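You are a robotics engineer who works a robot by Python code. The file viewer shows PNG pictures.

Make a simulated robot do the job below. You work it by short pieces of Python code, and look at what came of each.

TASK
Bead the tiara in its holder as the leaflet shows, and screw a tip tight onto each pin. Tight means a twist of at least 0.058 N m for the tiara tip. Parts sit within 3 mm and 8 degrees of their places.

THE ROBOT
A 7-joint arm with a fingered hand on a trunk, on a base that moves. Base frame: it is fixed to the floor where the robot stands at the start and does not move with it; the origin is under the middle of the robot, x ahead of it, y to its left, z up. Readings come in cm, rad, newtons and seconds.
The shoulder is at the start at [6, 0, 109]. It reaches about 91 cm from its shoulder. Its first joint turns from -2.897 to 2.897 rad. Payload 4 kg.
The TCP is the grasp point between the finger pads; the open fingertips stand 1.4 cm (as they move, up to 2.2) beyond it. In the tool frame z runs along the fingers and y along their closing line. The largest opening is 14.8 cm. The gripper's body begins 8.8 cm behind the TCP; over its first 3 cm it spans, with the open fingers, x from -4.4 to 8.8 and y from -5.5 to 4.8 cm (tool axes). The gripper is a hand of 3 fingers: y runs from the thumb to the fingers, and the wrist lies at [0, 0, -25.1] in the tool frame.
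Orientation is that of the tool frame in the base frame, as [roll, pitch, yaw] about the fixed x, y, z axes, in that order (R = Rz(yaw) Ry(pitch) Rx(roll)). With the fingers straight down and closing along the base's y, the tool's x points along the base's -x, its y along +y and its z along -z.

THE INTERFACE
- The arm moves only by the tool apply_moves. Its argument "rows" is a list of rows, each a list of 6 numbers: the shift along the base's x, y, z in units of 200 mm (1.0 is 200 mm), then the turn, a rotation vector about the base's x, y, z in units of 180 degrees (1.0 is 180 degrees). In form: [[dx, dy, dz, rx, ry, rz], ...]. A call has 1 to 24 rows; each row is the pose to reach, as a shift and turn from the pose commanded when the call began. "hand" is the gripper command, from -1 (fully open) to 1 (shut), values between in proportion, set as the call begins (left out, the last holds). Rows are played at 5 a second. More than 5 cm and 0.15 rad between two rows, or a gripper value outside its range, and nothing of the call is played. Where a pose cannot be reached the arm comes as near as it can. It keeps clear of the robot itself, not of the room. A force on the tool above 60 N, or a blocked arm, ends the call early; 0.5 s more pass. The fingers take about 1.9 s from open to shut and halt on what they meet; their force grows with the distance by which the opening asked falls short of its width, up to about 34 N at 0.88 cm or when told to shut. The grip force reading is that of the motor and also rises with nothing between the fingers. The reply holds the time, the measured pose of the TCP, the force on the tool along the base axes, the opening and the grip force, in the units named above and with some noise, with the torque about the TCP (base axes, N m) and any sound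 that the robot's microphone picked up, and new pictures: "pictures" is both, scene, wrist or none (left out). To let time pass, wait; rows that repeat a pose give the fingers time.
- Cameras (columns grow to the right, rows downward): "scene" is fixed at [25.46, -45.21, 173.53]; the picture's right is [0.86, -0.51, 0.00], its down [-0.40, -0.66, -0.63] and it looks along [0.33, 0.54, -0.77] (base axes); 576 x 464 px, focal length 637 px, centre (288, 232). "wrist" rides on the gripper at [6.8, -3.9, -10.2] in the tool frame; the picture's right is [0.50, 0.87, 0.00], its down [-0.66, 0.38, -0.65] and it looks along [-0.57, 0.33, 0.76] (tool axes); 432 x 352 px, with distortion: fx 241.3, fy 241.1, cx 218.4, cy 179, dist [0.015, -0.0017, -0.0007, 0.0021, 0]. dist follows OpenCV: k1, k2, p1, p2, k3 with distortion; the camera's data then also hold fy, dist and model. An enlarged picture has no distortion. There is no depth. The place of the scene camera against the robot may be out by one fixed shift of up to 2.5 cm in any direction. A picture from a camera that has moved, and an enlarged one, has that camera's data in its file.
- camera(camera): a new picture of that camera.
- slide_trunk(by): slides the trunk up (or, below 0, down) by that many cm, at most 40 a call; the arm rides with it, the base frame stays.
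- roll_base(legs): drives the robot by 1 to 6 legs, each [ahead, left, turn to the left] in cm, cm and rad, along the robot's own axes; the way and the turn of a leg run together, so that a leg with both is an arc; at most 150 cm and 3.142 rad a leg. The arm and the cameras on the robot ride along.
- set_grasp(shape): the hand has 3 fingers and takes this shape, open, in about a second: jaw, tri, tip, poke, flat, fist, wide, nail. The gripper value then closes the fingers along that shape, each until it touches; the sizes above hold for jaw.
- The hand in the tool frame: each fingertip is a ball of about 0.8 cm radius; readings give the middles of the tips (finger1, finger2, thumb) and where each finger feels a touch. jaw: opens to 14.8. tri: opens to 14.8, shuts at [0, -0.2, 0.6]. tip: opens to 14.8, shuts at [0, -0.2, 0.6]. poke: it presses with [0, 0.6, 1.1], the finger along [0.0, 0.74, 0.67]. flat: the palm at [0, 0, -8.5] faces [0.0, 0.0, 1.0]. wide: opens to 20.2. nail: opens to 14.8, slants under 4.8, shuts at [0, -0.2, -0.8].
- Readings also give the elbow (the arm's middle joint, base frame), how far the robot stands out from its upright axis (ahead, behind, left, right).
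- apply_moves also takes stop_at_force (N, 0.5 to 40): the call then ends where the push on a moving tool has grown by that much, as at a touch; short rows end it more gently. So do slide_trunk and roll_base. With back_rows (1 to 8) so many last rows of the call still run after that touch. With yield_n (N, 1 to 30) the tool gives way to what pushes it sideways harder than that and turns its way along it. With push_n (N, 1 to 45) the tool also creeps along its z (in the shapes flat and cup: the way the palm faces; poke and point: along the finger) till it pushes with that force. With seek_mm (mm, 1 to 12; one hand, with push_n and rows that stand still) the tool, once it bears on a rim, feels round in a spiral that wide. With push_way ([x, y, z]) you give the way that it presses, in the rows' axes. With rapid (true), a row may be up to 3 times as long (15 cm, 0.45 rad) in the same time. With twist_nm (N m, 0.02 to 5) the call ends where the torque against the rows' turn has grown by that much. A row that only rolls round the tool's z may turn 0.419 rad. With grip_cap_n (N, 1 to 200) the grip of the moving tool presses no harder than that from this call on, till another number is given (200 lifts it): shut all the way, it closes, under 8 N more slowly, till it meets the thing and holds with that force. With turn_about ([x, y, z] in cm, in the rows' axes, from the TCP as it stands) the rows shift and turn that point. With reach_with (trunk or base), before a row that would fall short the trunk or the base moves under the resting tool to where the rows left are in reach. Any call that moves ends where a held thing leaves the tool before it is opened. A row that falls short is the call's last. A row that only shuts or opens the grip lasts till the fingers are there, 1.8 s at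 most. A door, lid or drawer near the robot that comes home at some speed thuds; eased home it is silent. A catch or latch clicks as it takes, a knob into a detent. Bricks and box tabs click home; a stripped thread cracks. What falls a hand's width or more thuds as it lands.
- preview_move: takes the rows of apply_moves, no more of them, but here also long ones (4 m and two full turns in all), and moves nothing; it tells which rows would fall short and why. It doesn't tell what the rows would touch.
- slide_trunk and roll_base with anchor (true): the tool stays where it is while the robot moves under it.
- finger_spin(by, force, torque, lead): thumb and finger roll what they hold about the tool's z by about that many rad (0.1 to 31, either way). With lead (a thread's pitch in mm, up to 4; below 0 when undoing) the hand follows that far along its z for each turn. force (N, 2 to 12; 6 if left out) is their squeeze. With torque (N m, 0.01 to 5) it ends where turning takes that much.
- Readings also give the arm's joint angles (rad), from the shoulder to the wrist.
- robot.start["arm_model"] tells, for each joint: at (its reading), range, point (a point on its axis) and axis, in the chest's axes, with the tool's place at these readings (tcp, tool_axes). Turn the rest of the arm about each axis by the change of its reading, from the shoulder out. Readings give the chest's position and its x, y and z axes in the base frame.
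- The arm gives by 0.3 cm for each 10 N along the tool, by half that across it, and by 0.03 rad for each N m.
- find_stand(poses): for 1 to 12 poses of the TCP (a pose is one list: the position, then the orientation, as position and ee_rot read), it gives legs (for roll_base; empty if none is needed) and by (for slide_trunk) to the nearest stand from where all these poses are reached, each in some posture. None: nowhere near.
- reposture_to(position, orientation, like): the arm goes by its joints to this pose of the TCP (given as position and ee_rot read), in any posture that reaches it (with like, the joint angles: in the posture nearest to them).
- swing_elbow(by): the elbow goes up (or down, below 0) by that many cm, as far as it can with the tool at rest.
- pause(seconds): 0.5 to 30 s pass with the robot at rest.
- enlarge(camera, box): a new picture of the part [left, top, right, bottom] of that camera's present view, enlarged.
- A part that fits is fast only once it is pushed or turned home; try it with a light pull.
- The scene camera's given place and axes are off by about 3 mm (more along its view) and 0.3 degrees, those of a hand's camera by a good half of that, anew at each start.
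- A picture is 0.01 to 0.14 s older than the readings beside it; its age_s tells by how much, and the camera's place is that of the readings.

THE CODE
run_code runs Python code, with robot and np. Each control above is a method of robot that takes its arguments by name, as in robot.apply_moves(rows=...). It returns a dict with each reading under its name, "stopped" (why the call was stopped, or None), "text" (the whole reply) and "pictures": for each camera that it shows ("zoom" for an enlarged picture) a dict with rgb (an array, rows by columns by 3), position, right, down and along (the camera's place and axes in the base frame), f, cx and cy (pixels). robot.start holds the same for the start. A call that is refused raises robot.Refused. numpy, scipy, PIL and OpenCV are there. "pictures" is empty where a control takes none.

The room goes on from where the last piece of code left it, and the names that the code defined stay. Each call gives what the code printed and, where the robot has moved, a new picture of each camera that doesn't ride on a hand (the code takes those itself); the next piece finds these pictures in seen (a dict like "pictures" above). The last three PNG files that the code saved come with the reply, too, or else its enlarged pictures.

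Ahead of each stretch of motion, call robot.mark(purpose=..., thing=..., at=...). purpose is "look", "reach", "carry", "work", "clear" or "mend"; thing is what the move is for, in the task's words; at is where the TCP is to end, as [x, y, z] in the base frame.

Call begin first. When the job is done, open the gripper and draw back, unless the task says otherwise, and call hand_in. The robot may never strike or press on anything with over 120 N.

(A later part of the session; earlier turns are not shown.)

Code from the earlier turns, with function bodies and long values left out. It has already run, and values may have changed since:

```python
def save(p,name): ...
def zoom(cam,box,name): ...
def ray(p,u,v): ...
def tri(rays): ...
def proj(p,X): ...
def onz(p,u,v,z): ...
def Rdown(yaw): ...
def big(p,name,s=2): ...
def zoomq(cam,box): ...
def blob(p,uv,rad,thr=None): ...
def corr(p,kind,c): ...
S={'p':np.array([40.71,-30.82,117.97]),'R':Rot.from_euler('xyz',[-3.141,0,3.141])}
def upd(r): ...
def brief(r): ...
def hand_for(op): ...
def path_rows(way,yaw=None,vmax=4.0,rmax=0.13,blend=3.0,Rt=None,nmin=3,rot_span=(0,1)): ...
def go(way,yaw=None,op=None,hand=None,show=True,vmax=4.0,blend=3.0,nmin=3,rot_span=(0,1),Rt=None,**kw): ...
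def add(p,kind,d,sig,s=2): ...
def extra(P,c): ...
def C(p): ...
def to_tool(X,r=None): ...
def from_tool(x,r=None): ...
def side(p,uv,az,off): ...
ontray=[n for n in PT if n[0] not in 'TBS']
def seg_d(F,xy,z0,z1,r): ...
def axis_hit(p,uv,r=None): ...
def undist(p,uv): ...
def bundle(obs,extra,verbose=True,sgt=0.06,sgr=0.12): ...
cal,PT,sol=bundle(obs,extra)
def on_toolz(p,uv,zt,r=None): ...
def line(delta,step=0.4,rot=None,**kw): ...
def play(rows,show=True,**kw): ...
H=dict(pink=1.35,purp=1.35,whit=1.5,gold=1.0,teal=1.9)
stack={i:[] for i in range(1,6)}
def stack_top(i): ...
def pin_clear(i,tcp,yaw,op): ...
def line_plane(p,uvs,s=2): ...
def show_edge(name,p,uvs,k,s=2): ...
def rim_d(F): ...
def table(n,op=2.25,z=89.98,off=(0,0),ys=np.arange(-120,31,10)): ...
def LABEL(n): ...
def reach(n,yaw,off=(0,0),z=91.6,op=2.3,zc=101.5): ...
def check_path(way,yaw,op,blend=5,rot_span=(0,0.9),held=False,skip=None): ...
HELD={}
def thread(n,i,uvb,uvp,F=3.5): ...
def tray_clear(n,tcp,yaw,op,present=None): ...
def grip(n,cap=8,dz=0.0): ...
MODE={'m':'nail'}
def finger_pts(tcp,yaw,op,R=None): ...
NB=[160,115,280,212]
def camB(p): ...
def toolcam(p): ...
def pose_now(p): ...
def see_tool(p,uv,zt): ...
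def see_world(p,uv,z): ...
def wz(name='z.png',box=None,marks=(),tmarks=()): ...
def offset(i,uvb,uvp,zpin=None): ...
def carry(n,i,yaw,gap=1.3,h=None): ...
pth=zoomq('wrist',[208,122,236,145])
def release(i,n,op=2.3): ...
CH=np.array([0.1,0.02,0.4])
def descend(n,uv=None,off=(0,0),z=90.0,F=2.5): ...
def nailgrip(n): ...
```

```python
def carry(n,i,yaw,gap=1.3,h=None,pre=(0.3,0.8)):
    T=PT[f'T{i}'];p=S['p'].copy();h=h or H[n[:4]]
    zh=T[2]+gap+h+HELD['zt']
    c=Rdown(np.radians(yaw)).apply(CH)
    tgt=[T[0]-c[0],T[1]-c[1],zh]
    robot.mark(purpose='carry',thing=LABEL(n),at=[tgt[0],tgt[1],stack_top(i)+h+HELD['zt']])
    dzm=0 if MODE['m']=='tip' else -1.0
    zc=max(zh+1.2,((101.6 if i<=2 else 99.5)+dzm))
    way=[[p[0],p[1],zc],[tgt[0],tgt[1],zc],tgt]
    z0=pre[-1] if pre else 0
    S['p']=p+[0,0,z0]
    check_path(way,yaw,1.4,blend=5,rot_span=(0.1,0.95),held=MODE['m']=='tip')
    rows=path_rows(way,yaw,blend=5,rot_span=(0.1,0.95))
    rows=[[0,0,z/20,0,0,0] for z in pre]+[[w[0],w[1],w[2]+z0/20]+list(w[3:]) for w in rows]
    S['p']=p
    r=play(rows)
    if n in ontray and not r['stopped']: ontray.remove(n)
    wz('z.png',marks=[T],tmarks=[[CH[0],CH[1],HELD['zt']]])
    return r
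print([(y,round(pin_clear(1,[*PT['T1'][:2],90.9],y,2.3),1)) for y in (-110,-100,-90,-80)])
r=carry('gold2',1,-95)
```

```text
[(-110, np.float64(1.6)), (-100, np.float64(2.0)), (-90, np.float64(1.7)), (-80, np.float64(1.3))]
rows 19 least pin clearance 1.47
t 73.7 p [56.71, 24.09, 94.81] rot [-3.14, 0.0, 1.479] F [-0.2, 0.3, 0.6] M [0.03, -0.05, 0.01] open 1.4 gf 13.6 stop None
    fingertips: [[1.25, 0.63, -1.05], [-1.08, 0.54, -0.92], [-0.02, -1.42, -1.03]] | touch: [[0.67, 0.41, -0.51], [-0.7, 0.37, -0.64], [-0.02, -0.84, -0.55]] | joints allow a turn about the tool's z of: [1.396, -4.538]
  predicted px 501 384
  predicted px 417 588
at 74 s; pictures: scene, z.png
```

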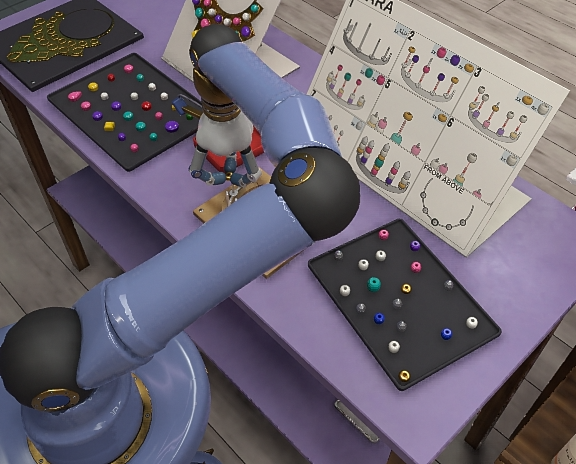

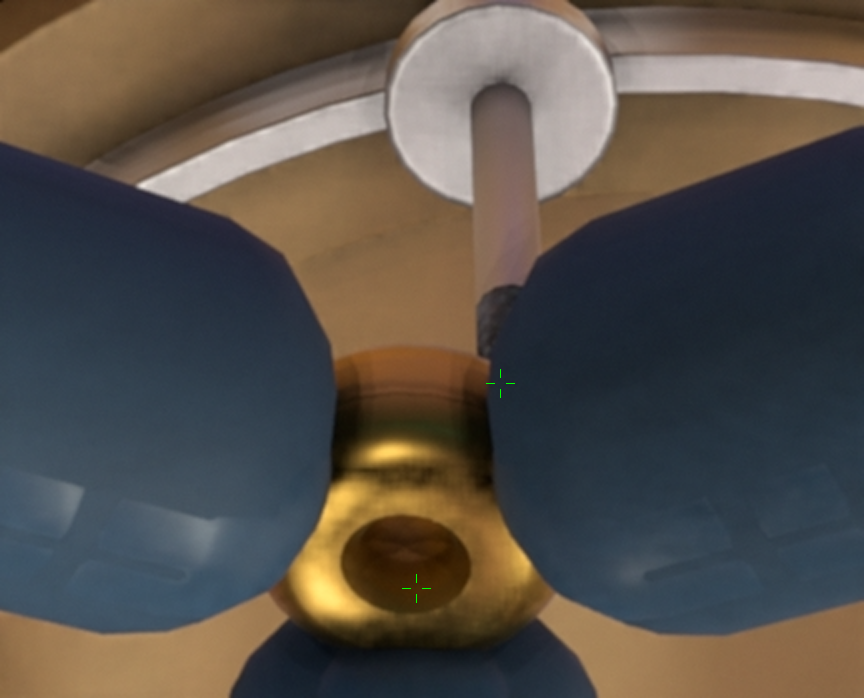

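```python
print(S['r']['joint angles'],S['r']['elbow'],S['r']['chest position'])
d=offset(1,(406,564),(502,104),PT['B1'][2])
p=S['p'].copy()
r=play([[d[0]*.6/20,d[1]*.6/20,0,0,0,0],[d[0]/20,d[1]/20,0,0,0,0]])
wz('z.png',marks=[PT['T1'],PT['B1']],tmarks=[[CH[0],CH[1],HELD['zt']]])
s9=zoomq('scene',[195,160,275,224]);big(s9,'s9.png')
```

```text
[-2.861, -1.124, -1.613, 1.854, -1.147, 1.412, 1.621] [52.3, -7.98, 123.63] [15.86, -3.02, 109.07]
bead in tool [ 0.21 -0.1  -1.  ] pin [57.18 24.28 90.84] vs [57.12 24.22 93.89] shift [ 0.66 -0.02]
t 74.4 p [57.42, 24.07, 94.75] rot [-3.14, -0.002, 1.479] F [-0.5, -0.6, 0.2] M [0.0, 0.0, 0.0] open 1.39 gf 13.8 stop None
    fingertips: [[1.25, 0.63, -1.05], [-1.1, 0.55, -1.02], [-0.02, -1.42, -1.03]] | touch: [[0.68, 0.39, -0.57], [-0.65, 0.3, -0.5], [0.07, -0.9, -0.63]] | joints allow a turn about the tool's z of: [1.396, -4.538]
  predicted px 371 329
  predicted px 378 55
  predicted px 417 588
at 74 s; pictures: scene, z.png, s9.png
```

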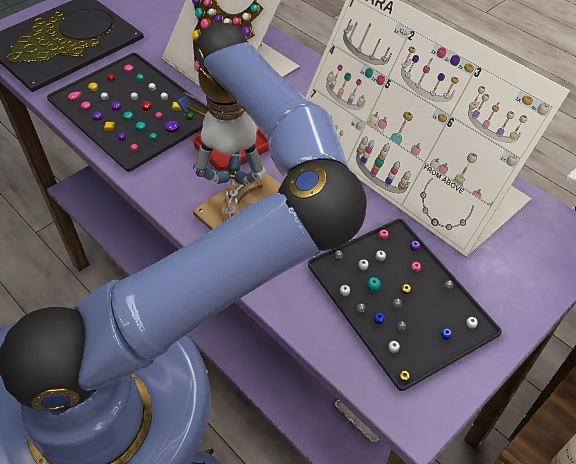

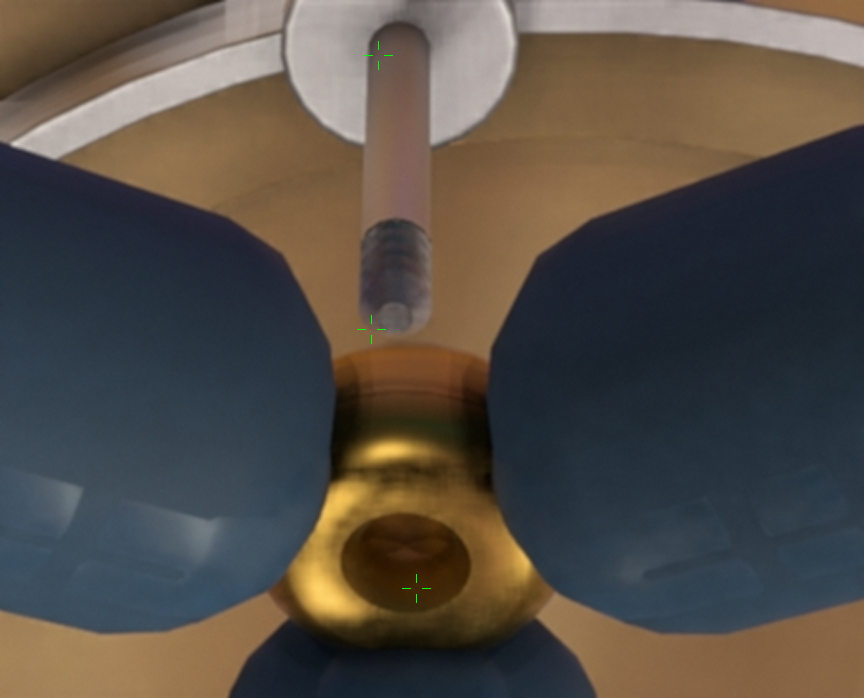

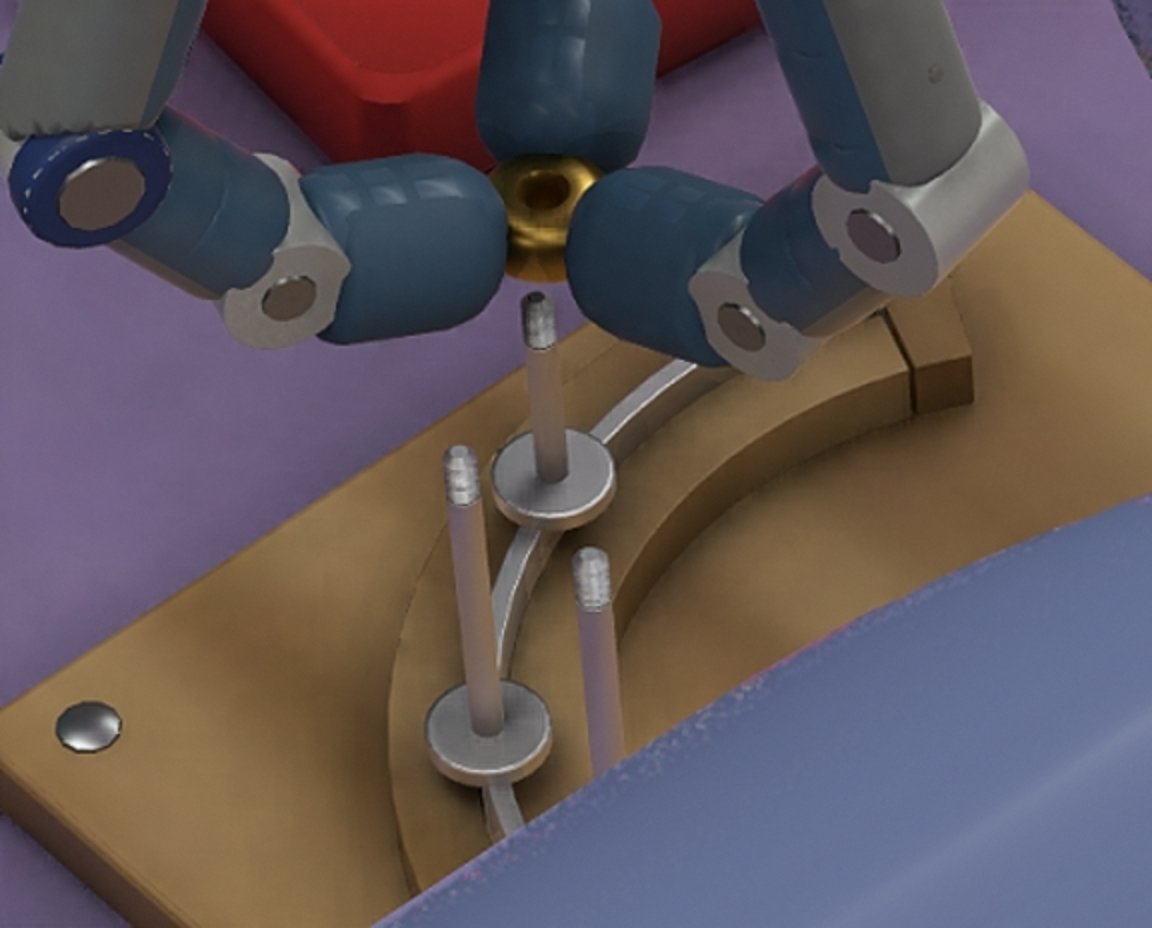

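```python
d=offset(1,(406,563),(395,317))
def tri2(pw,uvw,ps,uvs):
    return tri([ray(C(pw),uvw[0]/2,uvw[1]/2),ray(C(ps),uvs[0]/2,uvs[1]/2)])
Xb,eb=tri2(S['z'],(406,563),s9,(546,190));Xp,ep=tri2(S['z'],(395,317),s9,(536,298));Xd,ed=tri2(S['z'],(399,47),s9,(553,474))
print(Xb.round(2),np.round(eb,2),Xp.round(2),np.round(ep,2),Xd.round(2),np.round(ed,2),'pin-bead',(Xp-Xb).round(2))
print('cam pose',S['z']['position'],pose_now(S['z'])[0])
```

```text
bead in tool [ 0.21 -0.1  -1.  ] pin [57.2  24.34 93.89] vs [57.12 24.22 93.89] shift [-0.13  0.12]
[57.34 24.1  95.71] [0. 0.] [57.17 24.26 93.86] [0.02 0.02] [57.18 24.26 90.81] [0.03 0.03] pin-bead [-0.17  0.16 -1.84]
cam pose [ 54.2   31.13 105.01] [57.40675014 24.00953776 94.77002878]
at 74 s; pictures: none, as the robot has not moved
```

```python
HELD['zt']=-0.95
r=thread('gold2',1,(406,563),(395,317))
```

```text
bead in tool [ 0.17 -0.08 -0.95] pin [57.2  24.34 93.89] vs [57.12 24.22 93.89] shift [-0.14  0.15]
clear 1.95 touch z 93.89 end z 90.96
t 75.8 p [57.59, 24.06, 94.0] rot [3.14, -0.007, 1.47] F [-0.1, -0.2, 0.1] M [0.02, 0.06, 0.01] open 1.38 gf 14.1 stop None
    fingertips: [[1.2, 0.47, -0.87], [-1.1, 0.55, -1.02], [-0.02, -1.42, -1.03]] | touch: [[0.72, 0.28, -0.56], [-0.73, 0.3, -0.53], [-0.01, -0.86, -0.69]] | out of reach, approached as far as the arm can: row 5 (row 5: joint 1 at its end (1 is at the shoulder); short by 0.4 cm and 0.017 rad) | joints allow a turn about the tool's z of: [1.396, -4.538]
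at 76 s; pictures: scene, z1.png
```

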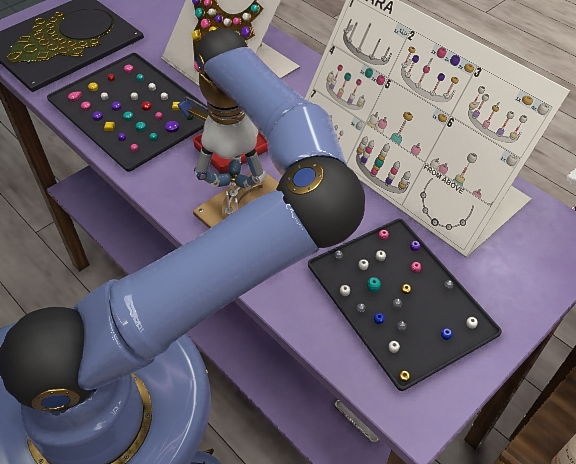

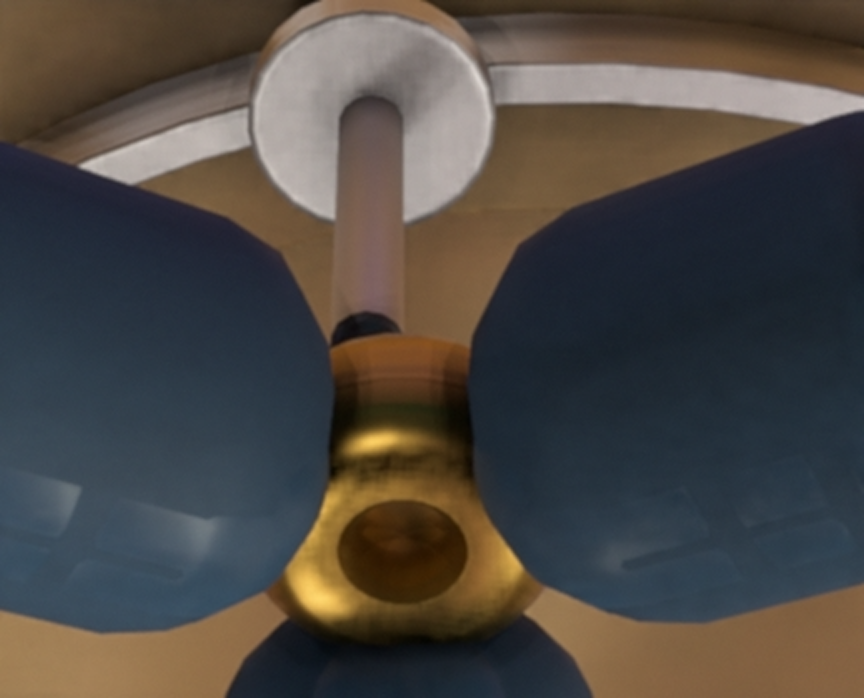

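```python
p=S['p'].copy()
robot.mark(purpose='mend',thing='gold bead',at=[57.3,24.2,95.6])
r=play([[0,0,z/20,0,0,0] for z in (0.5,1.1,1.6)])
r=upd(robot.roll_base(legs=[[0,0,0.4]],anchor=True));print(r['text'])
wz('z.png',marks=[PT['T1'],PT['B1']],tmarks=[[CH[0],CH[1],HELD['zt']]])
s9=zoomq('scene',[195,160,275,224]);big(s9,'s9.png')
```

```text
t 76.7 p [57.65, 24.08, 95.55] rot [3.139, -0.007, 1.47] F [1.3, -0.1, -0.7] M [0.0, 0.01, 0.01] open 1.38 gf 13.2 stop None
    fingertips: [[1.2, 0.47, -0.87], [-1.1, 0.55, -1.02], [-0.02, -1.42, -1.03]] | touch: [[0.72, 0.21, -0.44], [-0.67, 0.33, -0.45], [0.0, -0.89, -0.66]] | joints allow a turn about the tool's z of: [1.396, -4.538]
time: 80.5
position: [57.48, 24.15, 95.43]
ee_rot: [-3.138, -0.007, 1.476]
force: [0.4, 0.1, -0.4]
moment: [0.0, 0.0, 0.0]
opening: 1.38
grasp_force: 14.0
shape: nail
fingertips: [[1.09, 0.63, -0.94], [-1.15, 0.58, -0.92], [-0.02, -1.42, -1.03]]
touch: [[0.76, 0.31, -0.49], [-0.76, 0.35, -0.46], [-0.11, -0.91, -0.59]]
joint angles: [-2.386, -1.152, -1.566, 1.864, -1.166, 1.45, 1.581]
elbow: [51.57, -8.28, 122.79]
trunk travel left (down, up): [-52.6, 6.4]
robot x, y, heading: [15.96, -2.67, 0.402]
stands out: [55.1, 33.0, 31.7, 29.9]
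chest position: [15.78, -3.01, 109.25]
chest axes: [[0.9204, 0.3911, -0.0001], [-0.3911, 0.9204, 0.0], [0.0, 0.0001, 1.0]]
  predicted px 362 269
  predicted px 369 15
  predicted px 417 581
at 81 s; pictures: scene, z.png, s9.png
```

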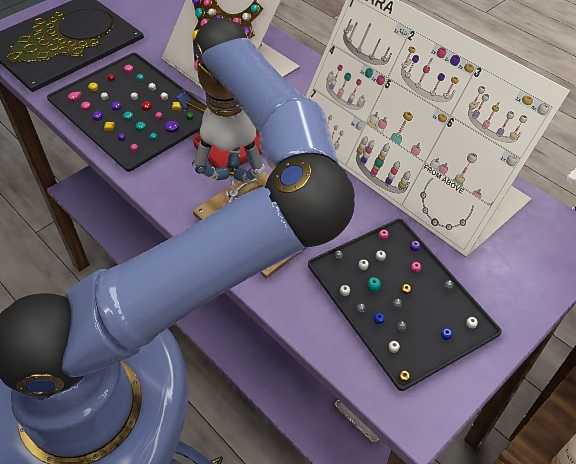

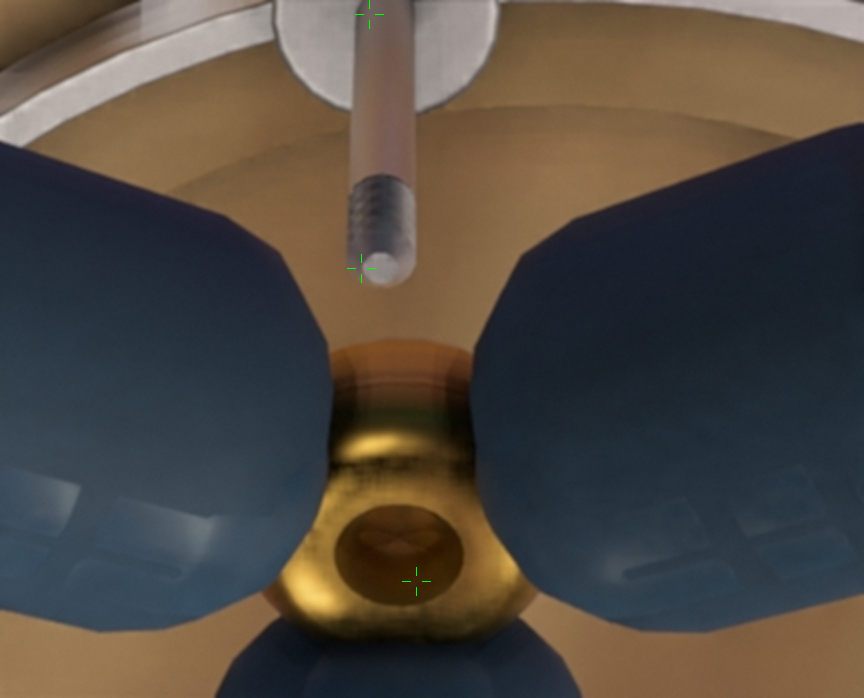

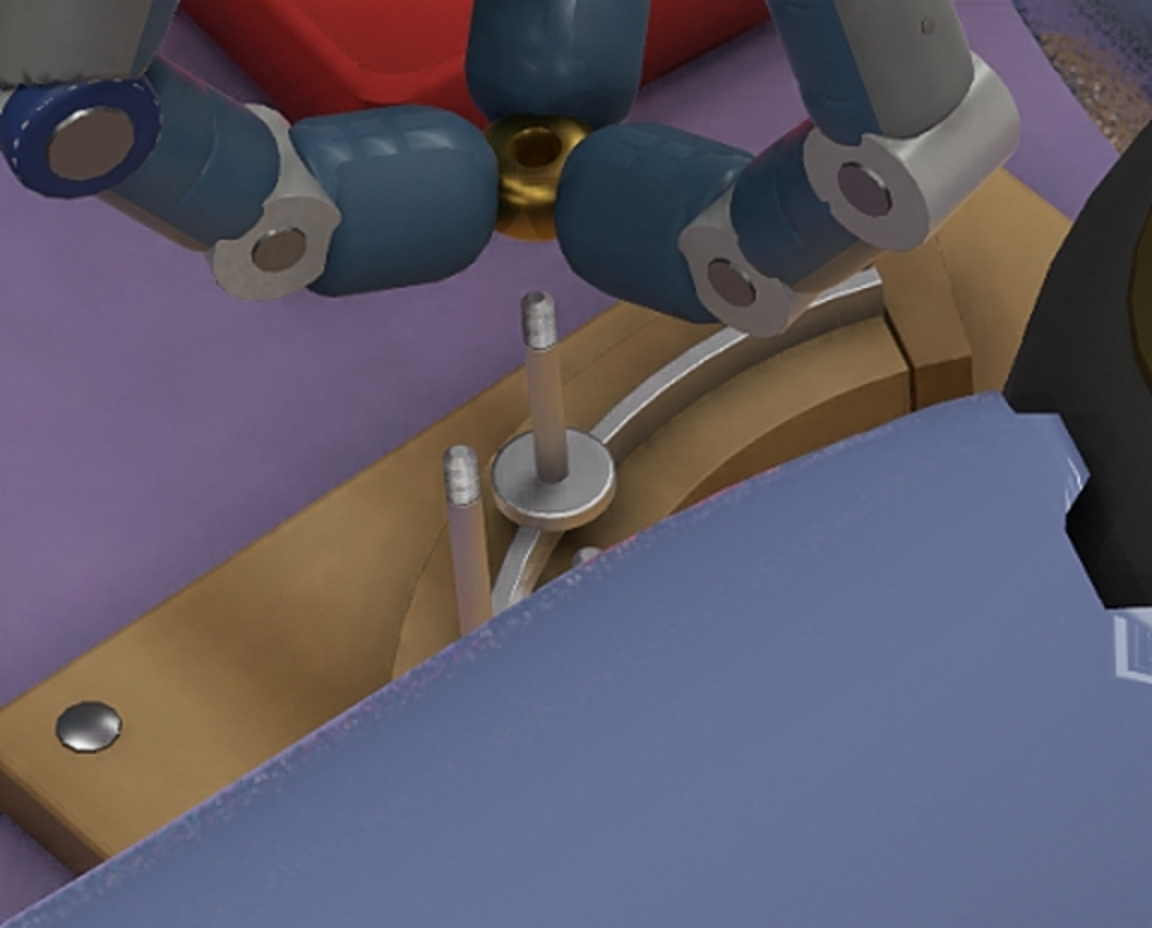

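```python
Xb,eb=tri2(S['z'],(399,555),s9,(538,147));Xp,ep=tri2(S['z'],(381,269),s9,(536,298))
print((Xp-Xb).round(2),np.round(eb,2),np.round(ep,2),'zt',(pose_now(S['z'])[0][2]-Xb[2]).round(2),Xp.round(2))
def thread(n,i,uvb=None,uvp=None,F=3.5,d=None,gapz=0.12):
    if d is None: d=offset(i,uvb,uvp)
    h=H[n[:4]]; p=pose_now(S['z'])[0]
    z_touch=PT[f'T{i}'][2]+h+HELD['zt']; z_end=stack_top(i)+h+HELD['zt']+gapz
    zs=[p[2]-0.3,max(p[2]-0.75,z_touch+0.55),z_touch+0.25,z_touch-0.05,z_touch-0.35,z_touch-0.7]
    zs=[z for z in zs if z>z_end]
    k=max(1,int(np.ceil((zs[-1]-z_end)/0.5))); zs+=list(np.linspace(zs[-1],z_end,k+1)[1:])
    fr=[0.7]+[1]*len(zs)
    rows=[[float(x) for x in (d[0]*f/20,d[1]*f/20,(z-p[2])/20,0,0,0)] for z,f in zip(zs,fr)]
    pv=robot.preview_move(rows=rows)['text']
    assert pv.startswith('every row'),pv
    print('clear',round(pin_clear(i,[p[0]+d[0],p[1]+d[1],z_end],np.degrees((S['R']*Rdown(0).inv()).as_rotvec()[2]),2.3),2),'touch z',round(z_touch,2),'end z',round(z_end,2))
    r=play(rows,stop_at_force=F); HELD['z_end']=z_end
    print('joints',r['joint angles'])
    wz('z1.png')
    return r
d0=offset(1,(399,555),(381,269))
robot.mark(purpose='carry',thing='gold bead',at=[57.3,24.2,91.0])
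r=thread('gold2',1,d=(d0+(Xp-Xb)[:2])/2)
```

```text
[-0.16  0.04 -2.44] [0. 0.] [0.02 0.02] zt -0.9 [57.15 24.2  93.93]
bead in tool [ 0.2  -0.14 -0.95] pin [57.22 24.26 93.89] vs [57.12 24.22 93.89] shift [-0.11 -0.04]
clear 1.84 touch z 93.89 end z 90.96
t 83.2 p [57.35, 24.21, 90.92] rot [-3.138, -0.005, 1.476] F [0.8, 0.0, 0.1] M [-0.01, -0.02, -0.02] open 1.37 gf 13.7 stop None
    fingertips: [[1.09, 0.63, -0.94], [-1.24, 0.6, -1.01], [-0.02, -1.42, -1.03]] | touch: [[0.68, 0.37, -0.48], [-0.7, 0.34, -0.57], [-0.11, -0.97, -0.55]] | joints allow a turn about the tool's z of: [1.92, -4.538]
joints [-2.4, -1.196, -1.656, 1.908, -1.237, 1.368, 1.611]
at 83 s; pictures: scene, z1.png
```

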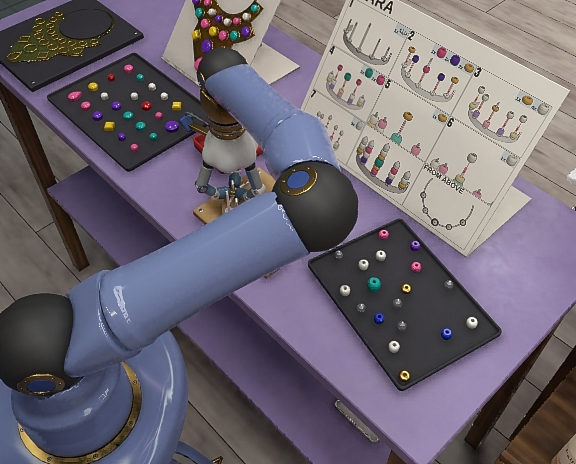

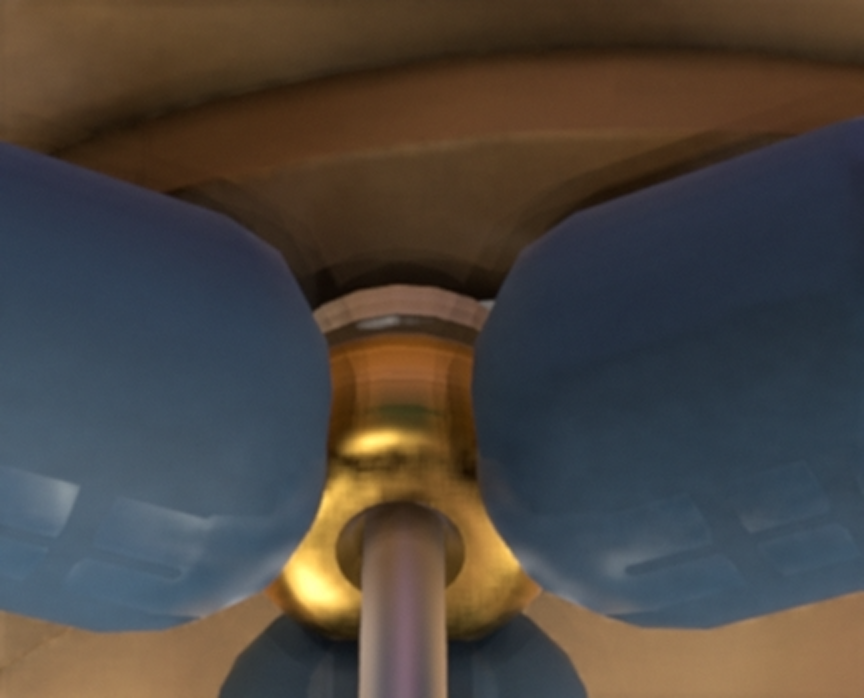

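```python
def release(i,n,op=2.3,top=None):
    p=S['p'];top=top or max(PT[f'T{i}'][2]+(2.3 if MODE['m']=='tip' else 1.0),p[2]+1.5)
    robot.mark(purpose='clear',thing=LABEL(n),at=[p[0],p[1],top])
    rows=[[0]*6]+path_rows([[p[0],p[1],top]],vmax=2.5 if top-p[2]<7 else 3.5)
    r=play(rows,hand=hand_for(op),grip_cap_n=200)
    stack[i].append(n); 
    return r
def shape(m):
    r=upd(robot.set_grasp(shape=m));MODE['m']=m;print('shape',m,r['opening'],r['stopped'])
def reach(n,yaw,off=(0,0),z=91.6,op=2.3,zc=101.5,op_check=None):
    b=PT[n];p=S['p'];c=Rdown(np.radians(yaw)).apply(CH);tgt=[b[0]+off[0]-c[0],b[1]+off[1]-c[1],z]
    robot.mark(purpose='reach',thing=LABEL(n),at=[tgt[0],tgt[1],90.0 if MODE['m']=='tip' else 88.3])
    u=np.array(tgt[:2])-p[:2];D=np.linalg.norm(u);u/=D
    way=[]
    if p[2]<zc-1.5: way.append([p[0],p[1],zc])
    mid=p[:2]+u*min(7 if op_check is None else 14,0.55*D)
    way+= [[mid[0],mid[1],zc],[tgt[0],tgt[1],max(z+4.5,96)],tgt]
    check_path(way,yaw,op)
    if op_check: check_path(way,yaw,op_check)
    return go(way,yaw,op=op,blend=5,rot_span=(0.0,0.9),nmin=3 if op_check is None else 12)
release(1,'gold2',top=101.3)
robot.mark(purpose='reach',thing='purple bead',at=[77.6,-0.3,90.0])
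shape('tip')
for o in (-0.3,-0.4,-0.5): table('purple1',off=(o,0),z=90.03,op=2.15,ys=[-100,-95,-90,-85,-80])
reach('purple1',-90,off=(-0.4,0),z=91.8,op=2.15,op_check=9); print(S['r']['joint angles']); wz('z2.png',[160,90,280,187],marks=[PT['purple1']])
```

```text
t 85.3 p [57.54, 24.02, 101.28] rot [3.142, -0.006, 1.478] F [-0.5, 0.3, 0.9] M [-0.02, -0.02, 0.01] open 2.22 gf 0.1 stop None
    fingertips: [[1.74, 1.04, -0.87], [-1.61, 0.93, -0.8], [0.03, -1.93, -0.82]] | joints allow a turn about the tool's z of: [2.094, -4.538]
shape tip 14.25 None
purple1 -100:1.5/-0.3 -95:1.5/-0.2 -90:1.6/-0.1 -85:1.7/-0.2 -80:1.6/-0.3
purple1 -100:1.4/-0.2 -95:1.4/-0.1 -90:1.5/0.0 -85:1.6/-0.1 -80:1.6/-0.2
purple1 -100:1.3/-0.1 -95:1.4/0.0 -90:1.4/0.1 -85:1.6/-0.0 -80:1.6/-0.1
rows 13 least pin clearance 4.89
rows 13 least pin clearance 3.32
t 89.3 p [77.43, -0.14, 92.02] rot [3.14, 0.001, 1.568] F [0.6, -0.8, -0.6] M [0.05, -0.01, 0.03] open 2.11 gf 0.1 stop None
    fingertips: [[1.59, 0.9, 0.65], [-1.61, 0.94, 0.61], [0.01, -1.85, 0.53]] | joints allow a turn about the tool's z of: [2.618, -3.665]
[-2.112, -1.23, -1.796, 1.328, -1.183, 1.445, 0.639]
  predicted px 476 410
at 89 s; pictures: scene, z2.png
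```

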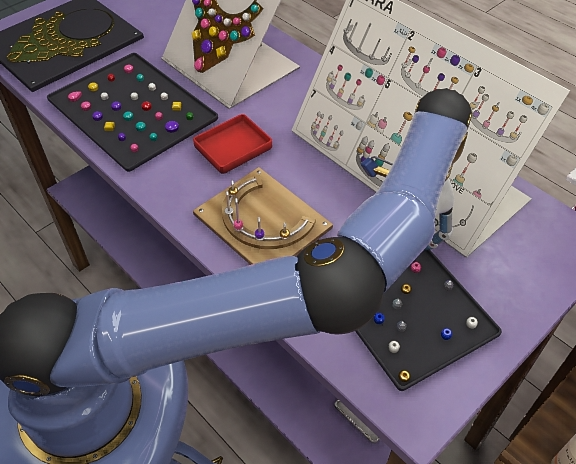

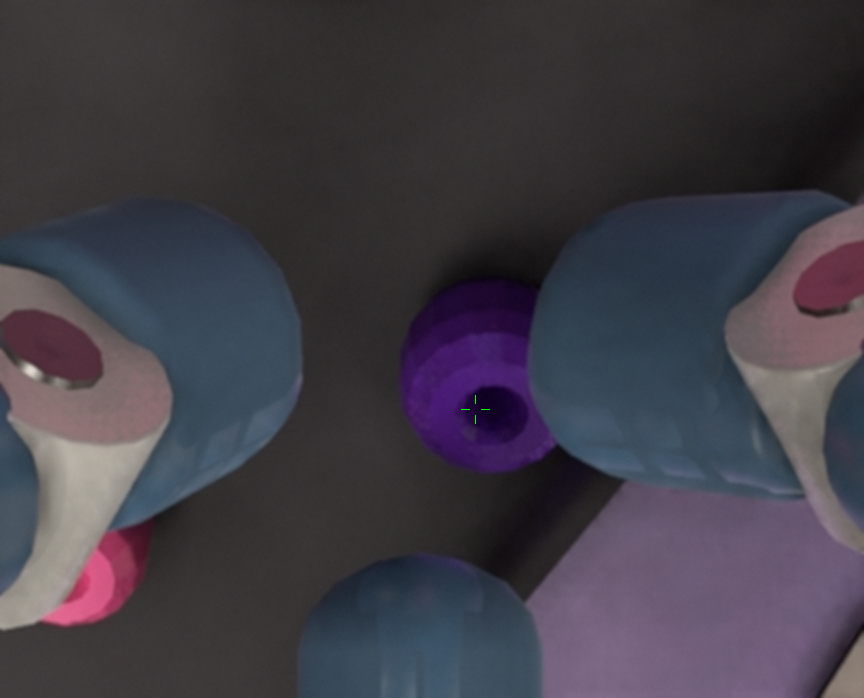

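```python
r=descend('purple1',(497,416),off=(-0.4,0),z=90.0)
wz('z2.png',[160,90,280,187],marks=[PT['purple1']])
```

```text
bead seen [78.2  -0.24 89.64] shift [ 0.45 -0.18]
t 91.0 p [77.82, -0.51, 90.0] rot [3.14, -0.001, 1.568] F [-1.6, 0.6, 0.8] M [0.05, 0.02, 0.0] open 2.14 gf 0.1 stop None
    fingertips: [[1.59, 0.9, 0.65], [-1.61, 0.94, 0.61], [0.01, -1.85, 0.53]] | touch: [[1.84, 1.68, 0.86], [-1.85, 1.54, 0.78], -] | joints allow a turn about the tool's z of: [2.618, -3.665]
  predicted px 456 496
at 91 s; pictures: scene, z2.png
```

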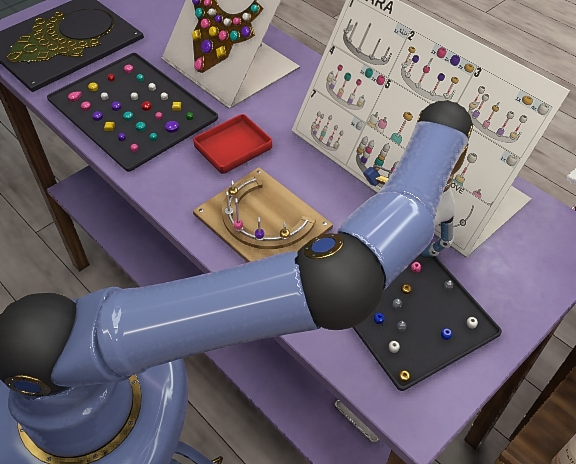

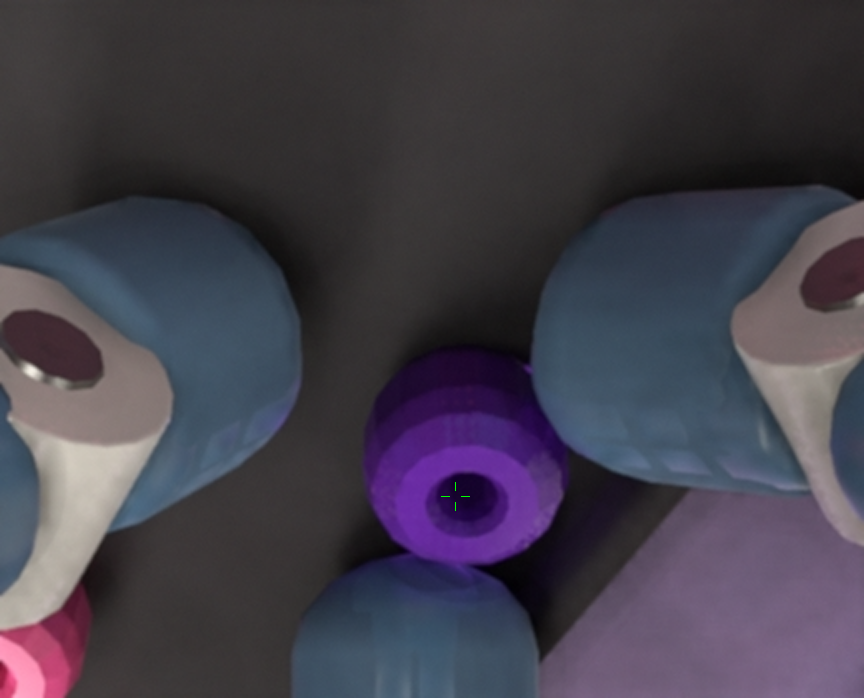

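```python
def grip(n,cap=8,dz=0.0,dxy=(0,0)):
    r=play([[dxy[0]/20,dxy[1]/20,dz/20,0,0,0]]*2,hand=1.0,grip_cap_n=cap)
    wz('zg.png')
    HELD.clear();HELD.update(n=n,zt=pose_now(S['z'])[0][2]-PT[n][2])
    print('held top at tool z',round(HELD['zt'],2))
    return r
r=grip('purple1',dz=-0.05)
```

```text
t 92.5 p [77.85, -0.5, 89.97] rot [3.14, -0.001, 1.568] F [0.5, 0.2, 1.3] M [-0.01, 0.01, -0.02] open 1.06 gf 7.6 stop None
    fingertips: [[1.19, 0.62, 0.53], [-1.29, 0.6, 0.56], [0.03, -1.08, 0.44]] | touch: [[0.65, 0.56, 0.73], [-0.78, 0.42, 0.74], [-0.15, -0.56, 0.7]] | joints allow a turn about the tool's z of: [2.618, -3.665]
held top at tool z 0.35
at 92 s; pictures: scene, zg.png
```

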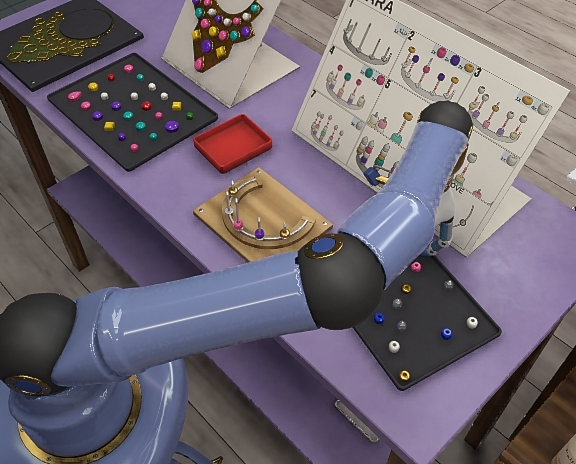

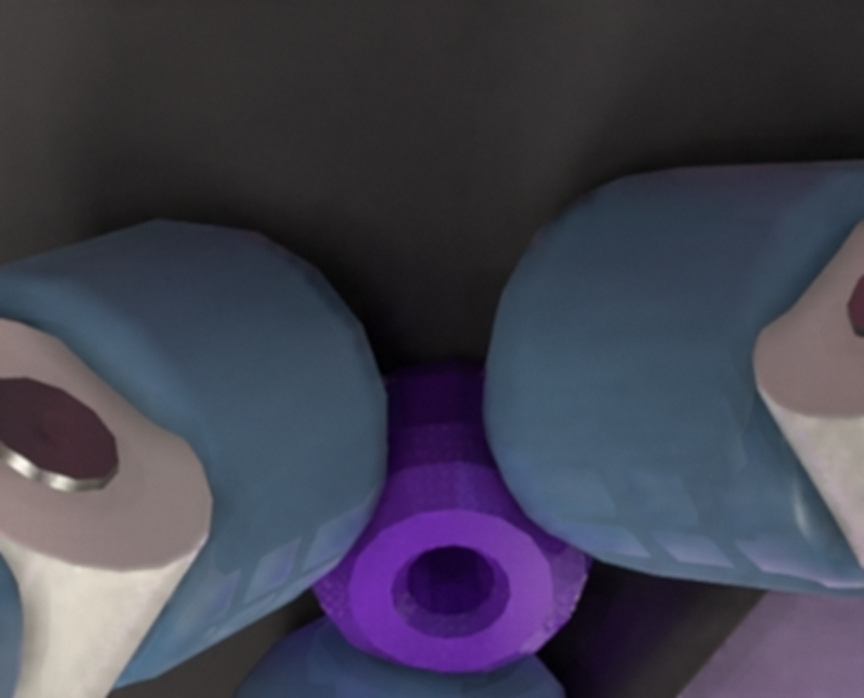

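```python
r=carry('purple1',2,-55); print(r['joint angles'])
```

```text
rows 16 least pin clearance 0.97
t 96.4 p [54.72, 20.99, 98.33] rot [-3.139, 0.005, 2.184] F [-0.6, -0.3, 0.5] M [0.03, 0.02, 0.01] open 1.07 gf 8.5 stop None
    fingertips: [[1.17, 0.7, 0.64], [-1.33, 0.69, 0.6], [0.03, -1.08, 0.44]] | touch: [[0.69, 0.44, 0.77], [-0.82, 0.5, 0.68], [-0.1, -0.46, 0.71]] | joints allow a turn about the tool's z of: [2.793, -4.014]
  predicted px 407 312
  predicted px 417 567
[-2.255, -0.922, -1.576, 1.983, -0.967, 1.326, 0.806]
at 96 s; pictures: scene, z.png
```

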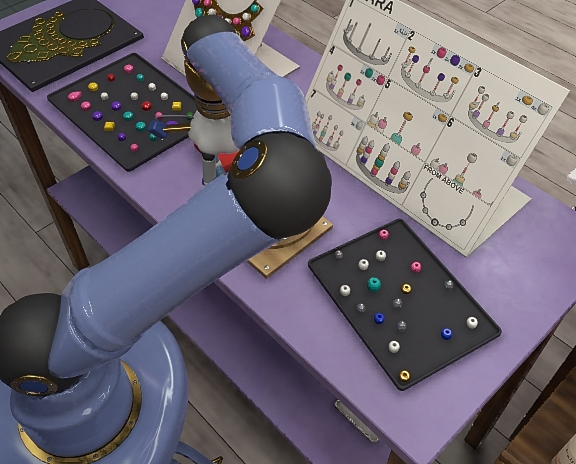

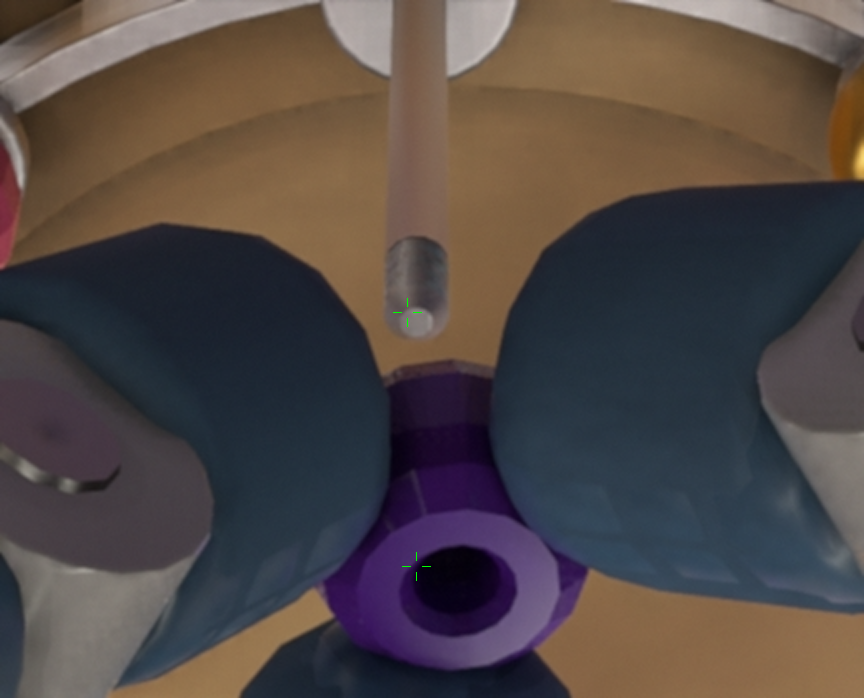

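```python
r=thread('purple1',2,(457,591),(416,321))
for n in ('white1','white2','white3','white4','white5'): table(n,z=90.0,op=2.3,ys=np.arange(-120,31,10))
```

```text
bead in tool [0.07 0.28 0.35] pin [54.66 21.04 95.59] vs [54.58 21.02 95.59] shift [-0.22 -0.15]
clear 1.45 touch z 97.25 end z 92.62
t 99.7 p [54.53, 20.81, 92.68] rot [-3.139, 0.003, 2.184] F [-0.4, -0.2, 1.2] M [0.0, 0.02, -0.01] open 1.0 gf 7.7 stop None
    fingertips: [[1.19, 0.64, 0.53], [-1.33, 0.69, 0.6], [0.03, -1.08, 0.44]] | touch: [[0.74, 0.52, 0.78], [-0.74, 0.64, 0.67], [-0.11, -0.49, 0.67]] | joints allow a turn about the tool's z of: [2.618, -4.014]
joints [-2.292, -0.983, -1.689, 2.054, -1.079, 1.222, 0.867]
white1 -120:0.3/2.6 -110:-0.0/2.2 -100:-0.3/1.9 -90:-0.4/1.7 -80:-0.3/1.5 -70:-0.1/1.4 -60:0.3/1.4 -50:0.6/1.4 -40:1.0/1.5 -30:1.3/1.7 -20:1.0/2.0 -10:0.7/2.3 0:0.3/2.6 10:-0.0/2.2 20:-0.3/1.9 30:-0.4/1.7
white2 -120:-0.0/2.7 -110:0.3/2.3 -100:0.7/2.0 -90:1.1/1.8 -80:1.0/1.6 -70:0.7/1.5 -60:0.3/1.5 -50:-0.0/1.5 -40:-0.3/1.6 -30:-0.4/1.8 -20:-0.3/2.1 -10:-0.2/2.4 0:-0.0/2.7 10:0.3/2.3 20:0.7/2.0 30:1.1/1.8
white3 -120:-0.2/-0.5 -110:-0.2/-0.6 -100:0.0/-0.6 -90:0.4/-0.6 -80:0.8/-0.6 -70:0.5/-0.5 -60:0.2/-0.5 -50:0.1/-0.3 -40:0.2/-0.1 -30:0.4/0.1 -20:0.3/-0.1 -10:-0.0/-0.3 0:-0.2/-0.5 10:-0.2/-0.6 20:0.0/-0.6 30:0.4/-0.6
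white4 -120:0.9/0.3 -110:0.6/0.3 -100:0.4/0.4 -90:0.5/0.5 -80:0.7/0.7 -70:1.0/0.5 -60:1.4/0.3 -50:1.7/0.2 -40:2.1/0.1 -30:2.0/0.1 -20:1.7/0.1 -10:1.3/0.2 0:0.9/0.3 10:0.6/0.3 20:0.4/0.4 30:0.5/0.5
white5 -120:-0.2/0.1 -110:-0.3/0.0 -100:-0.0/-0.1 -90:0.3/-0.1 -80:0.7/-0.0 -70:1.0/0.0 -60:1.1/0.2 -50:1.4/0.4 -40:1.1/0.6 -30:0.8/0.8 -20:0.4/0.6 -10:-0.0/0.3 0:-0.2/0.1 10:-0.3/0.0 20:-0.0/-0.1 30:0.3/-0.1
at 100 s; pictures: scene, z1.png
```

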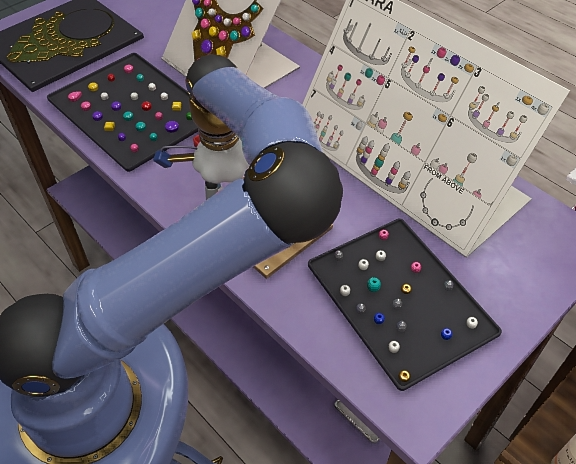

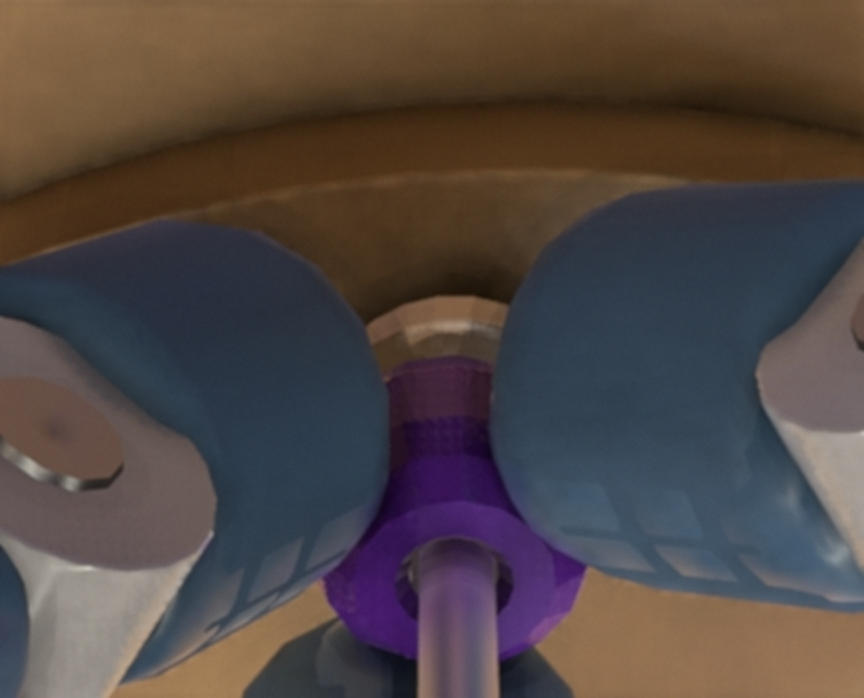

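```python
def pick(n,yaw,off=(0,0),z=89.98,op=2.4,zc=101.0,cap=8,op_check=None):
    reach(n,yaw,off=off,z=91.9,op=op,zc=zc,op_check=op_check); wz('z2.png',marks=[PT[n]])
    r=descend(n,None,off=off,z=z)
    if r['stopped'] and r['position'][2]>z+0.2: return False
    r=grip(n,cap=cap)
    return 0.9<r['opening']<2.0 and r['grasp_force']>4
release(2,'purple1')
if pick('white2',-85): carry('white2',1,-95)
```

```text
t 101.8 p [54.31, 21.02, 97.84] rot [-3.141, 0.003, 2.184] F [0.7, 0.2, -0.2] M [0.01, -0.01, 0.01] open 2.29 gf 0.0 stop None
    fingertips: [[1.7, 0.99, 0.59], [-1.78, 1.0, 0.59], [-0.01, -1.93, 0.54]] | joints allow a turn about the tool's z of: [2.793, -4.014]
rows 11 least pin clearance 1.5
t 104.4 p [68.42, 0.63, 92.08] rot [3.141, -0.002, 1.662] F [0.1, 0.3, -0.8] M [0.01, 0.01, 0.02] open 2.43 gf 0.1 stop None
    fingertips: [[1.7, 0.99, 0.59], [-1.78, 1.01, 0.61], [-0.01, -2.03, 0.55]] | joints allow a turn about the tool's z of: [2.618, -3.84]
  predicted px 433 346
bead seen [68.43  0.93 89.77] shift [-0.    0.17]
t 106.5 p [68.48, 0.99, 89.9] rot [3.139, -0.002, 1.663] F [0.1, -0.4, 0.4] M [0.04, -0.04, 0.01] open 2.46 gf 0.0 stop stopped in row 6: the force on the tool changed by as much as was asked; the commanded pose now lies on the row's line, as far along as the tool got
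    fingertips: [[1.7, 0.99, 0.59], [-1.78, 1.01, 0.61], [-0.01, -2.03, 0.55]] | touch: [-, [-1.63, 0.98, 1.55], -] | joints allow a turn about the tool's z of: [2.618, -3.84] | stopped in row 6: the force on the tool changed by as much as was asked; the commanded pose now lies on the row's line, as far along as the tool got
t 107.8 p [68.49, 1.0, 89.86] rot [3.141, -0.002, 1.663] F [0.0, -0.2, -0.2] M [-0.03, 0.02, -0.02] open 1.39 gf 7.9 stop None
    mean force: [0.06, 0.06, 1.17] | fingertips: [[1.25, 0.65, 0.49], [-1.28, 0.74, 0.55], [0.05, -1.32, 0.46]] | touch: [[0.66, 0.47, 0.47], [-0.71, 0.42, 0.48], [0.0, -0.65, 0.54]] | joints allow a turn about the tool's z of: [2.618, -3.84]
held top at tool z 0.09
rows 14 least pin clearance 0.85
t 111.4 p [57.03, 24.23, 96.72] rot [-3.138, 0.002, 1.482] F [-0.1, -0.4, 0.0] M [-0.01, 0.02, -0.03] open 1.27 gf 7.8 stop None
    fingertips: [[1.16, 0.85, 0.64], [-1.21, 0.77, 0.61], [0.05, -1.32, 0.46]] | touch: [[0.74, 0.46, 0.54], [-0.66, 0.45, 0.54], [0.07, -0.7, 0.5]] | joints allow a turn about the tool's z of: [1.92, -4.538]
  predicted px 432 337
  predicted px 417 596
at 111 s; pictures: scene, z2.png, zg.png, z.png
```

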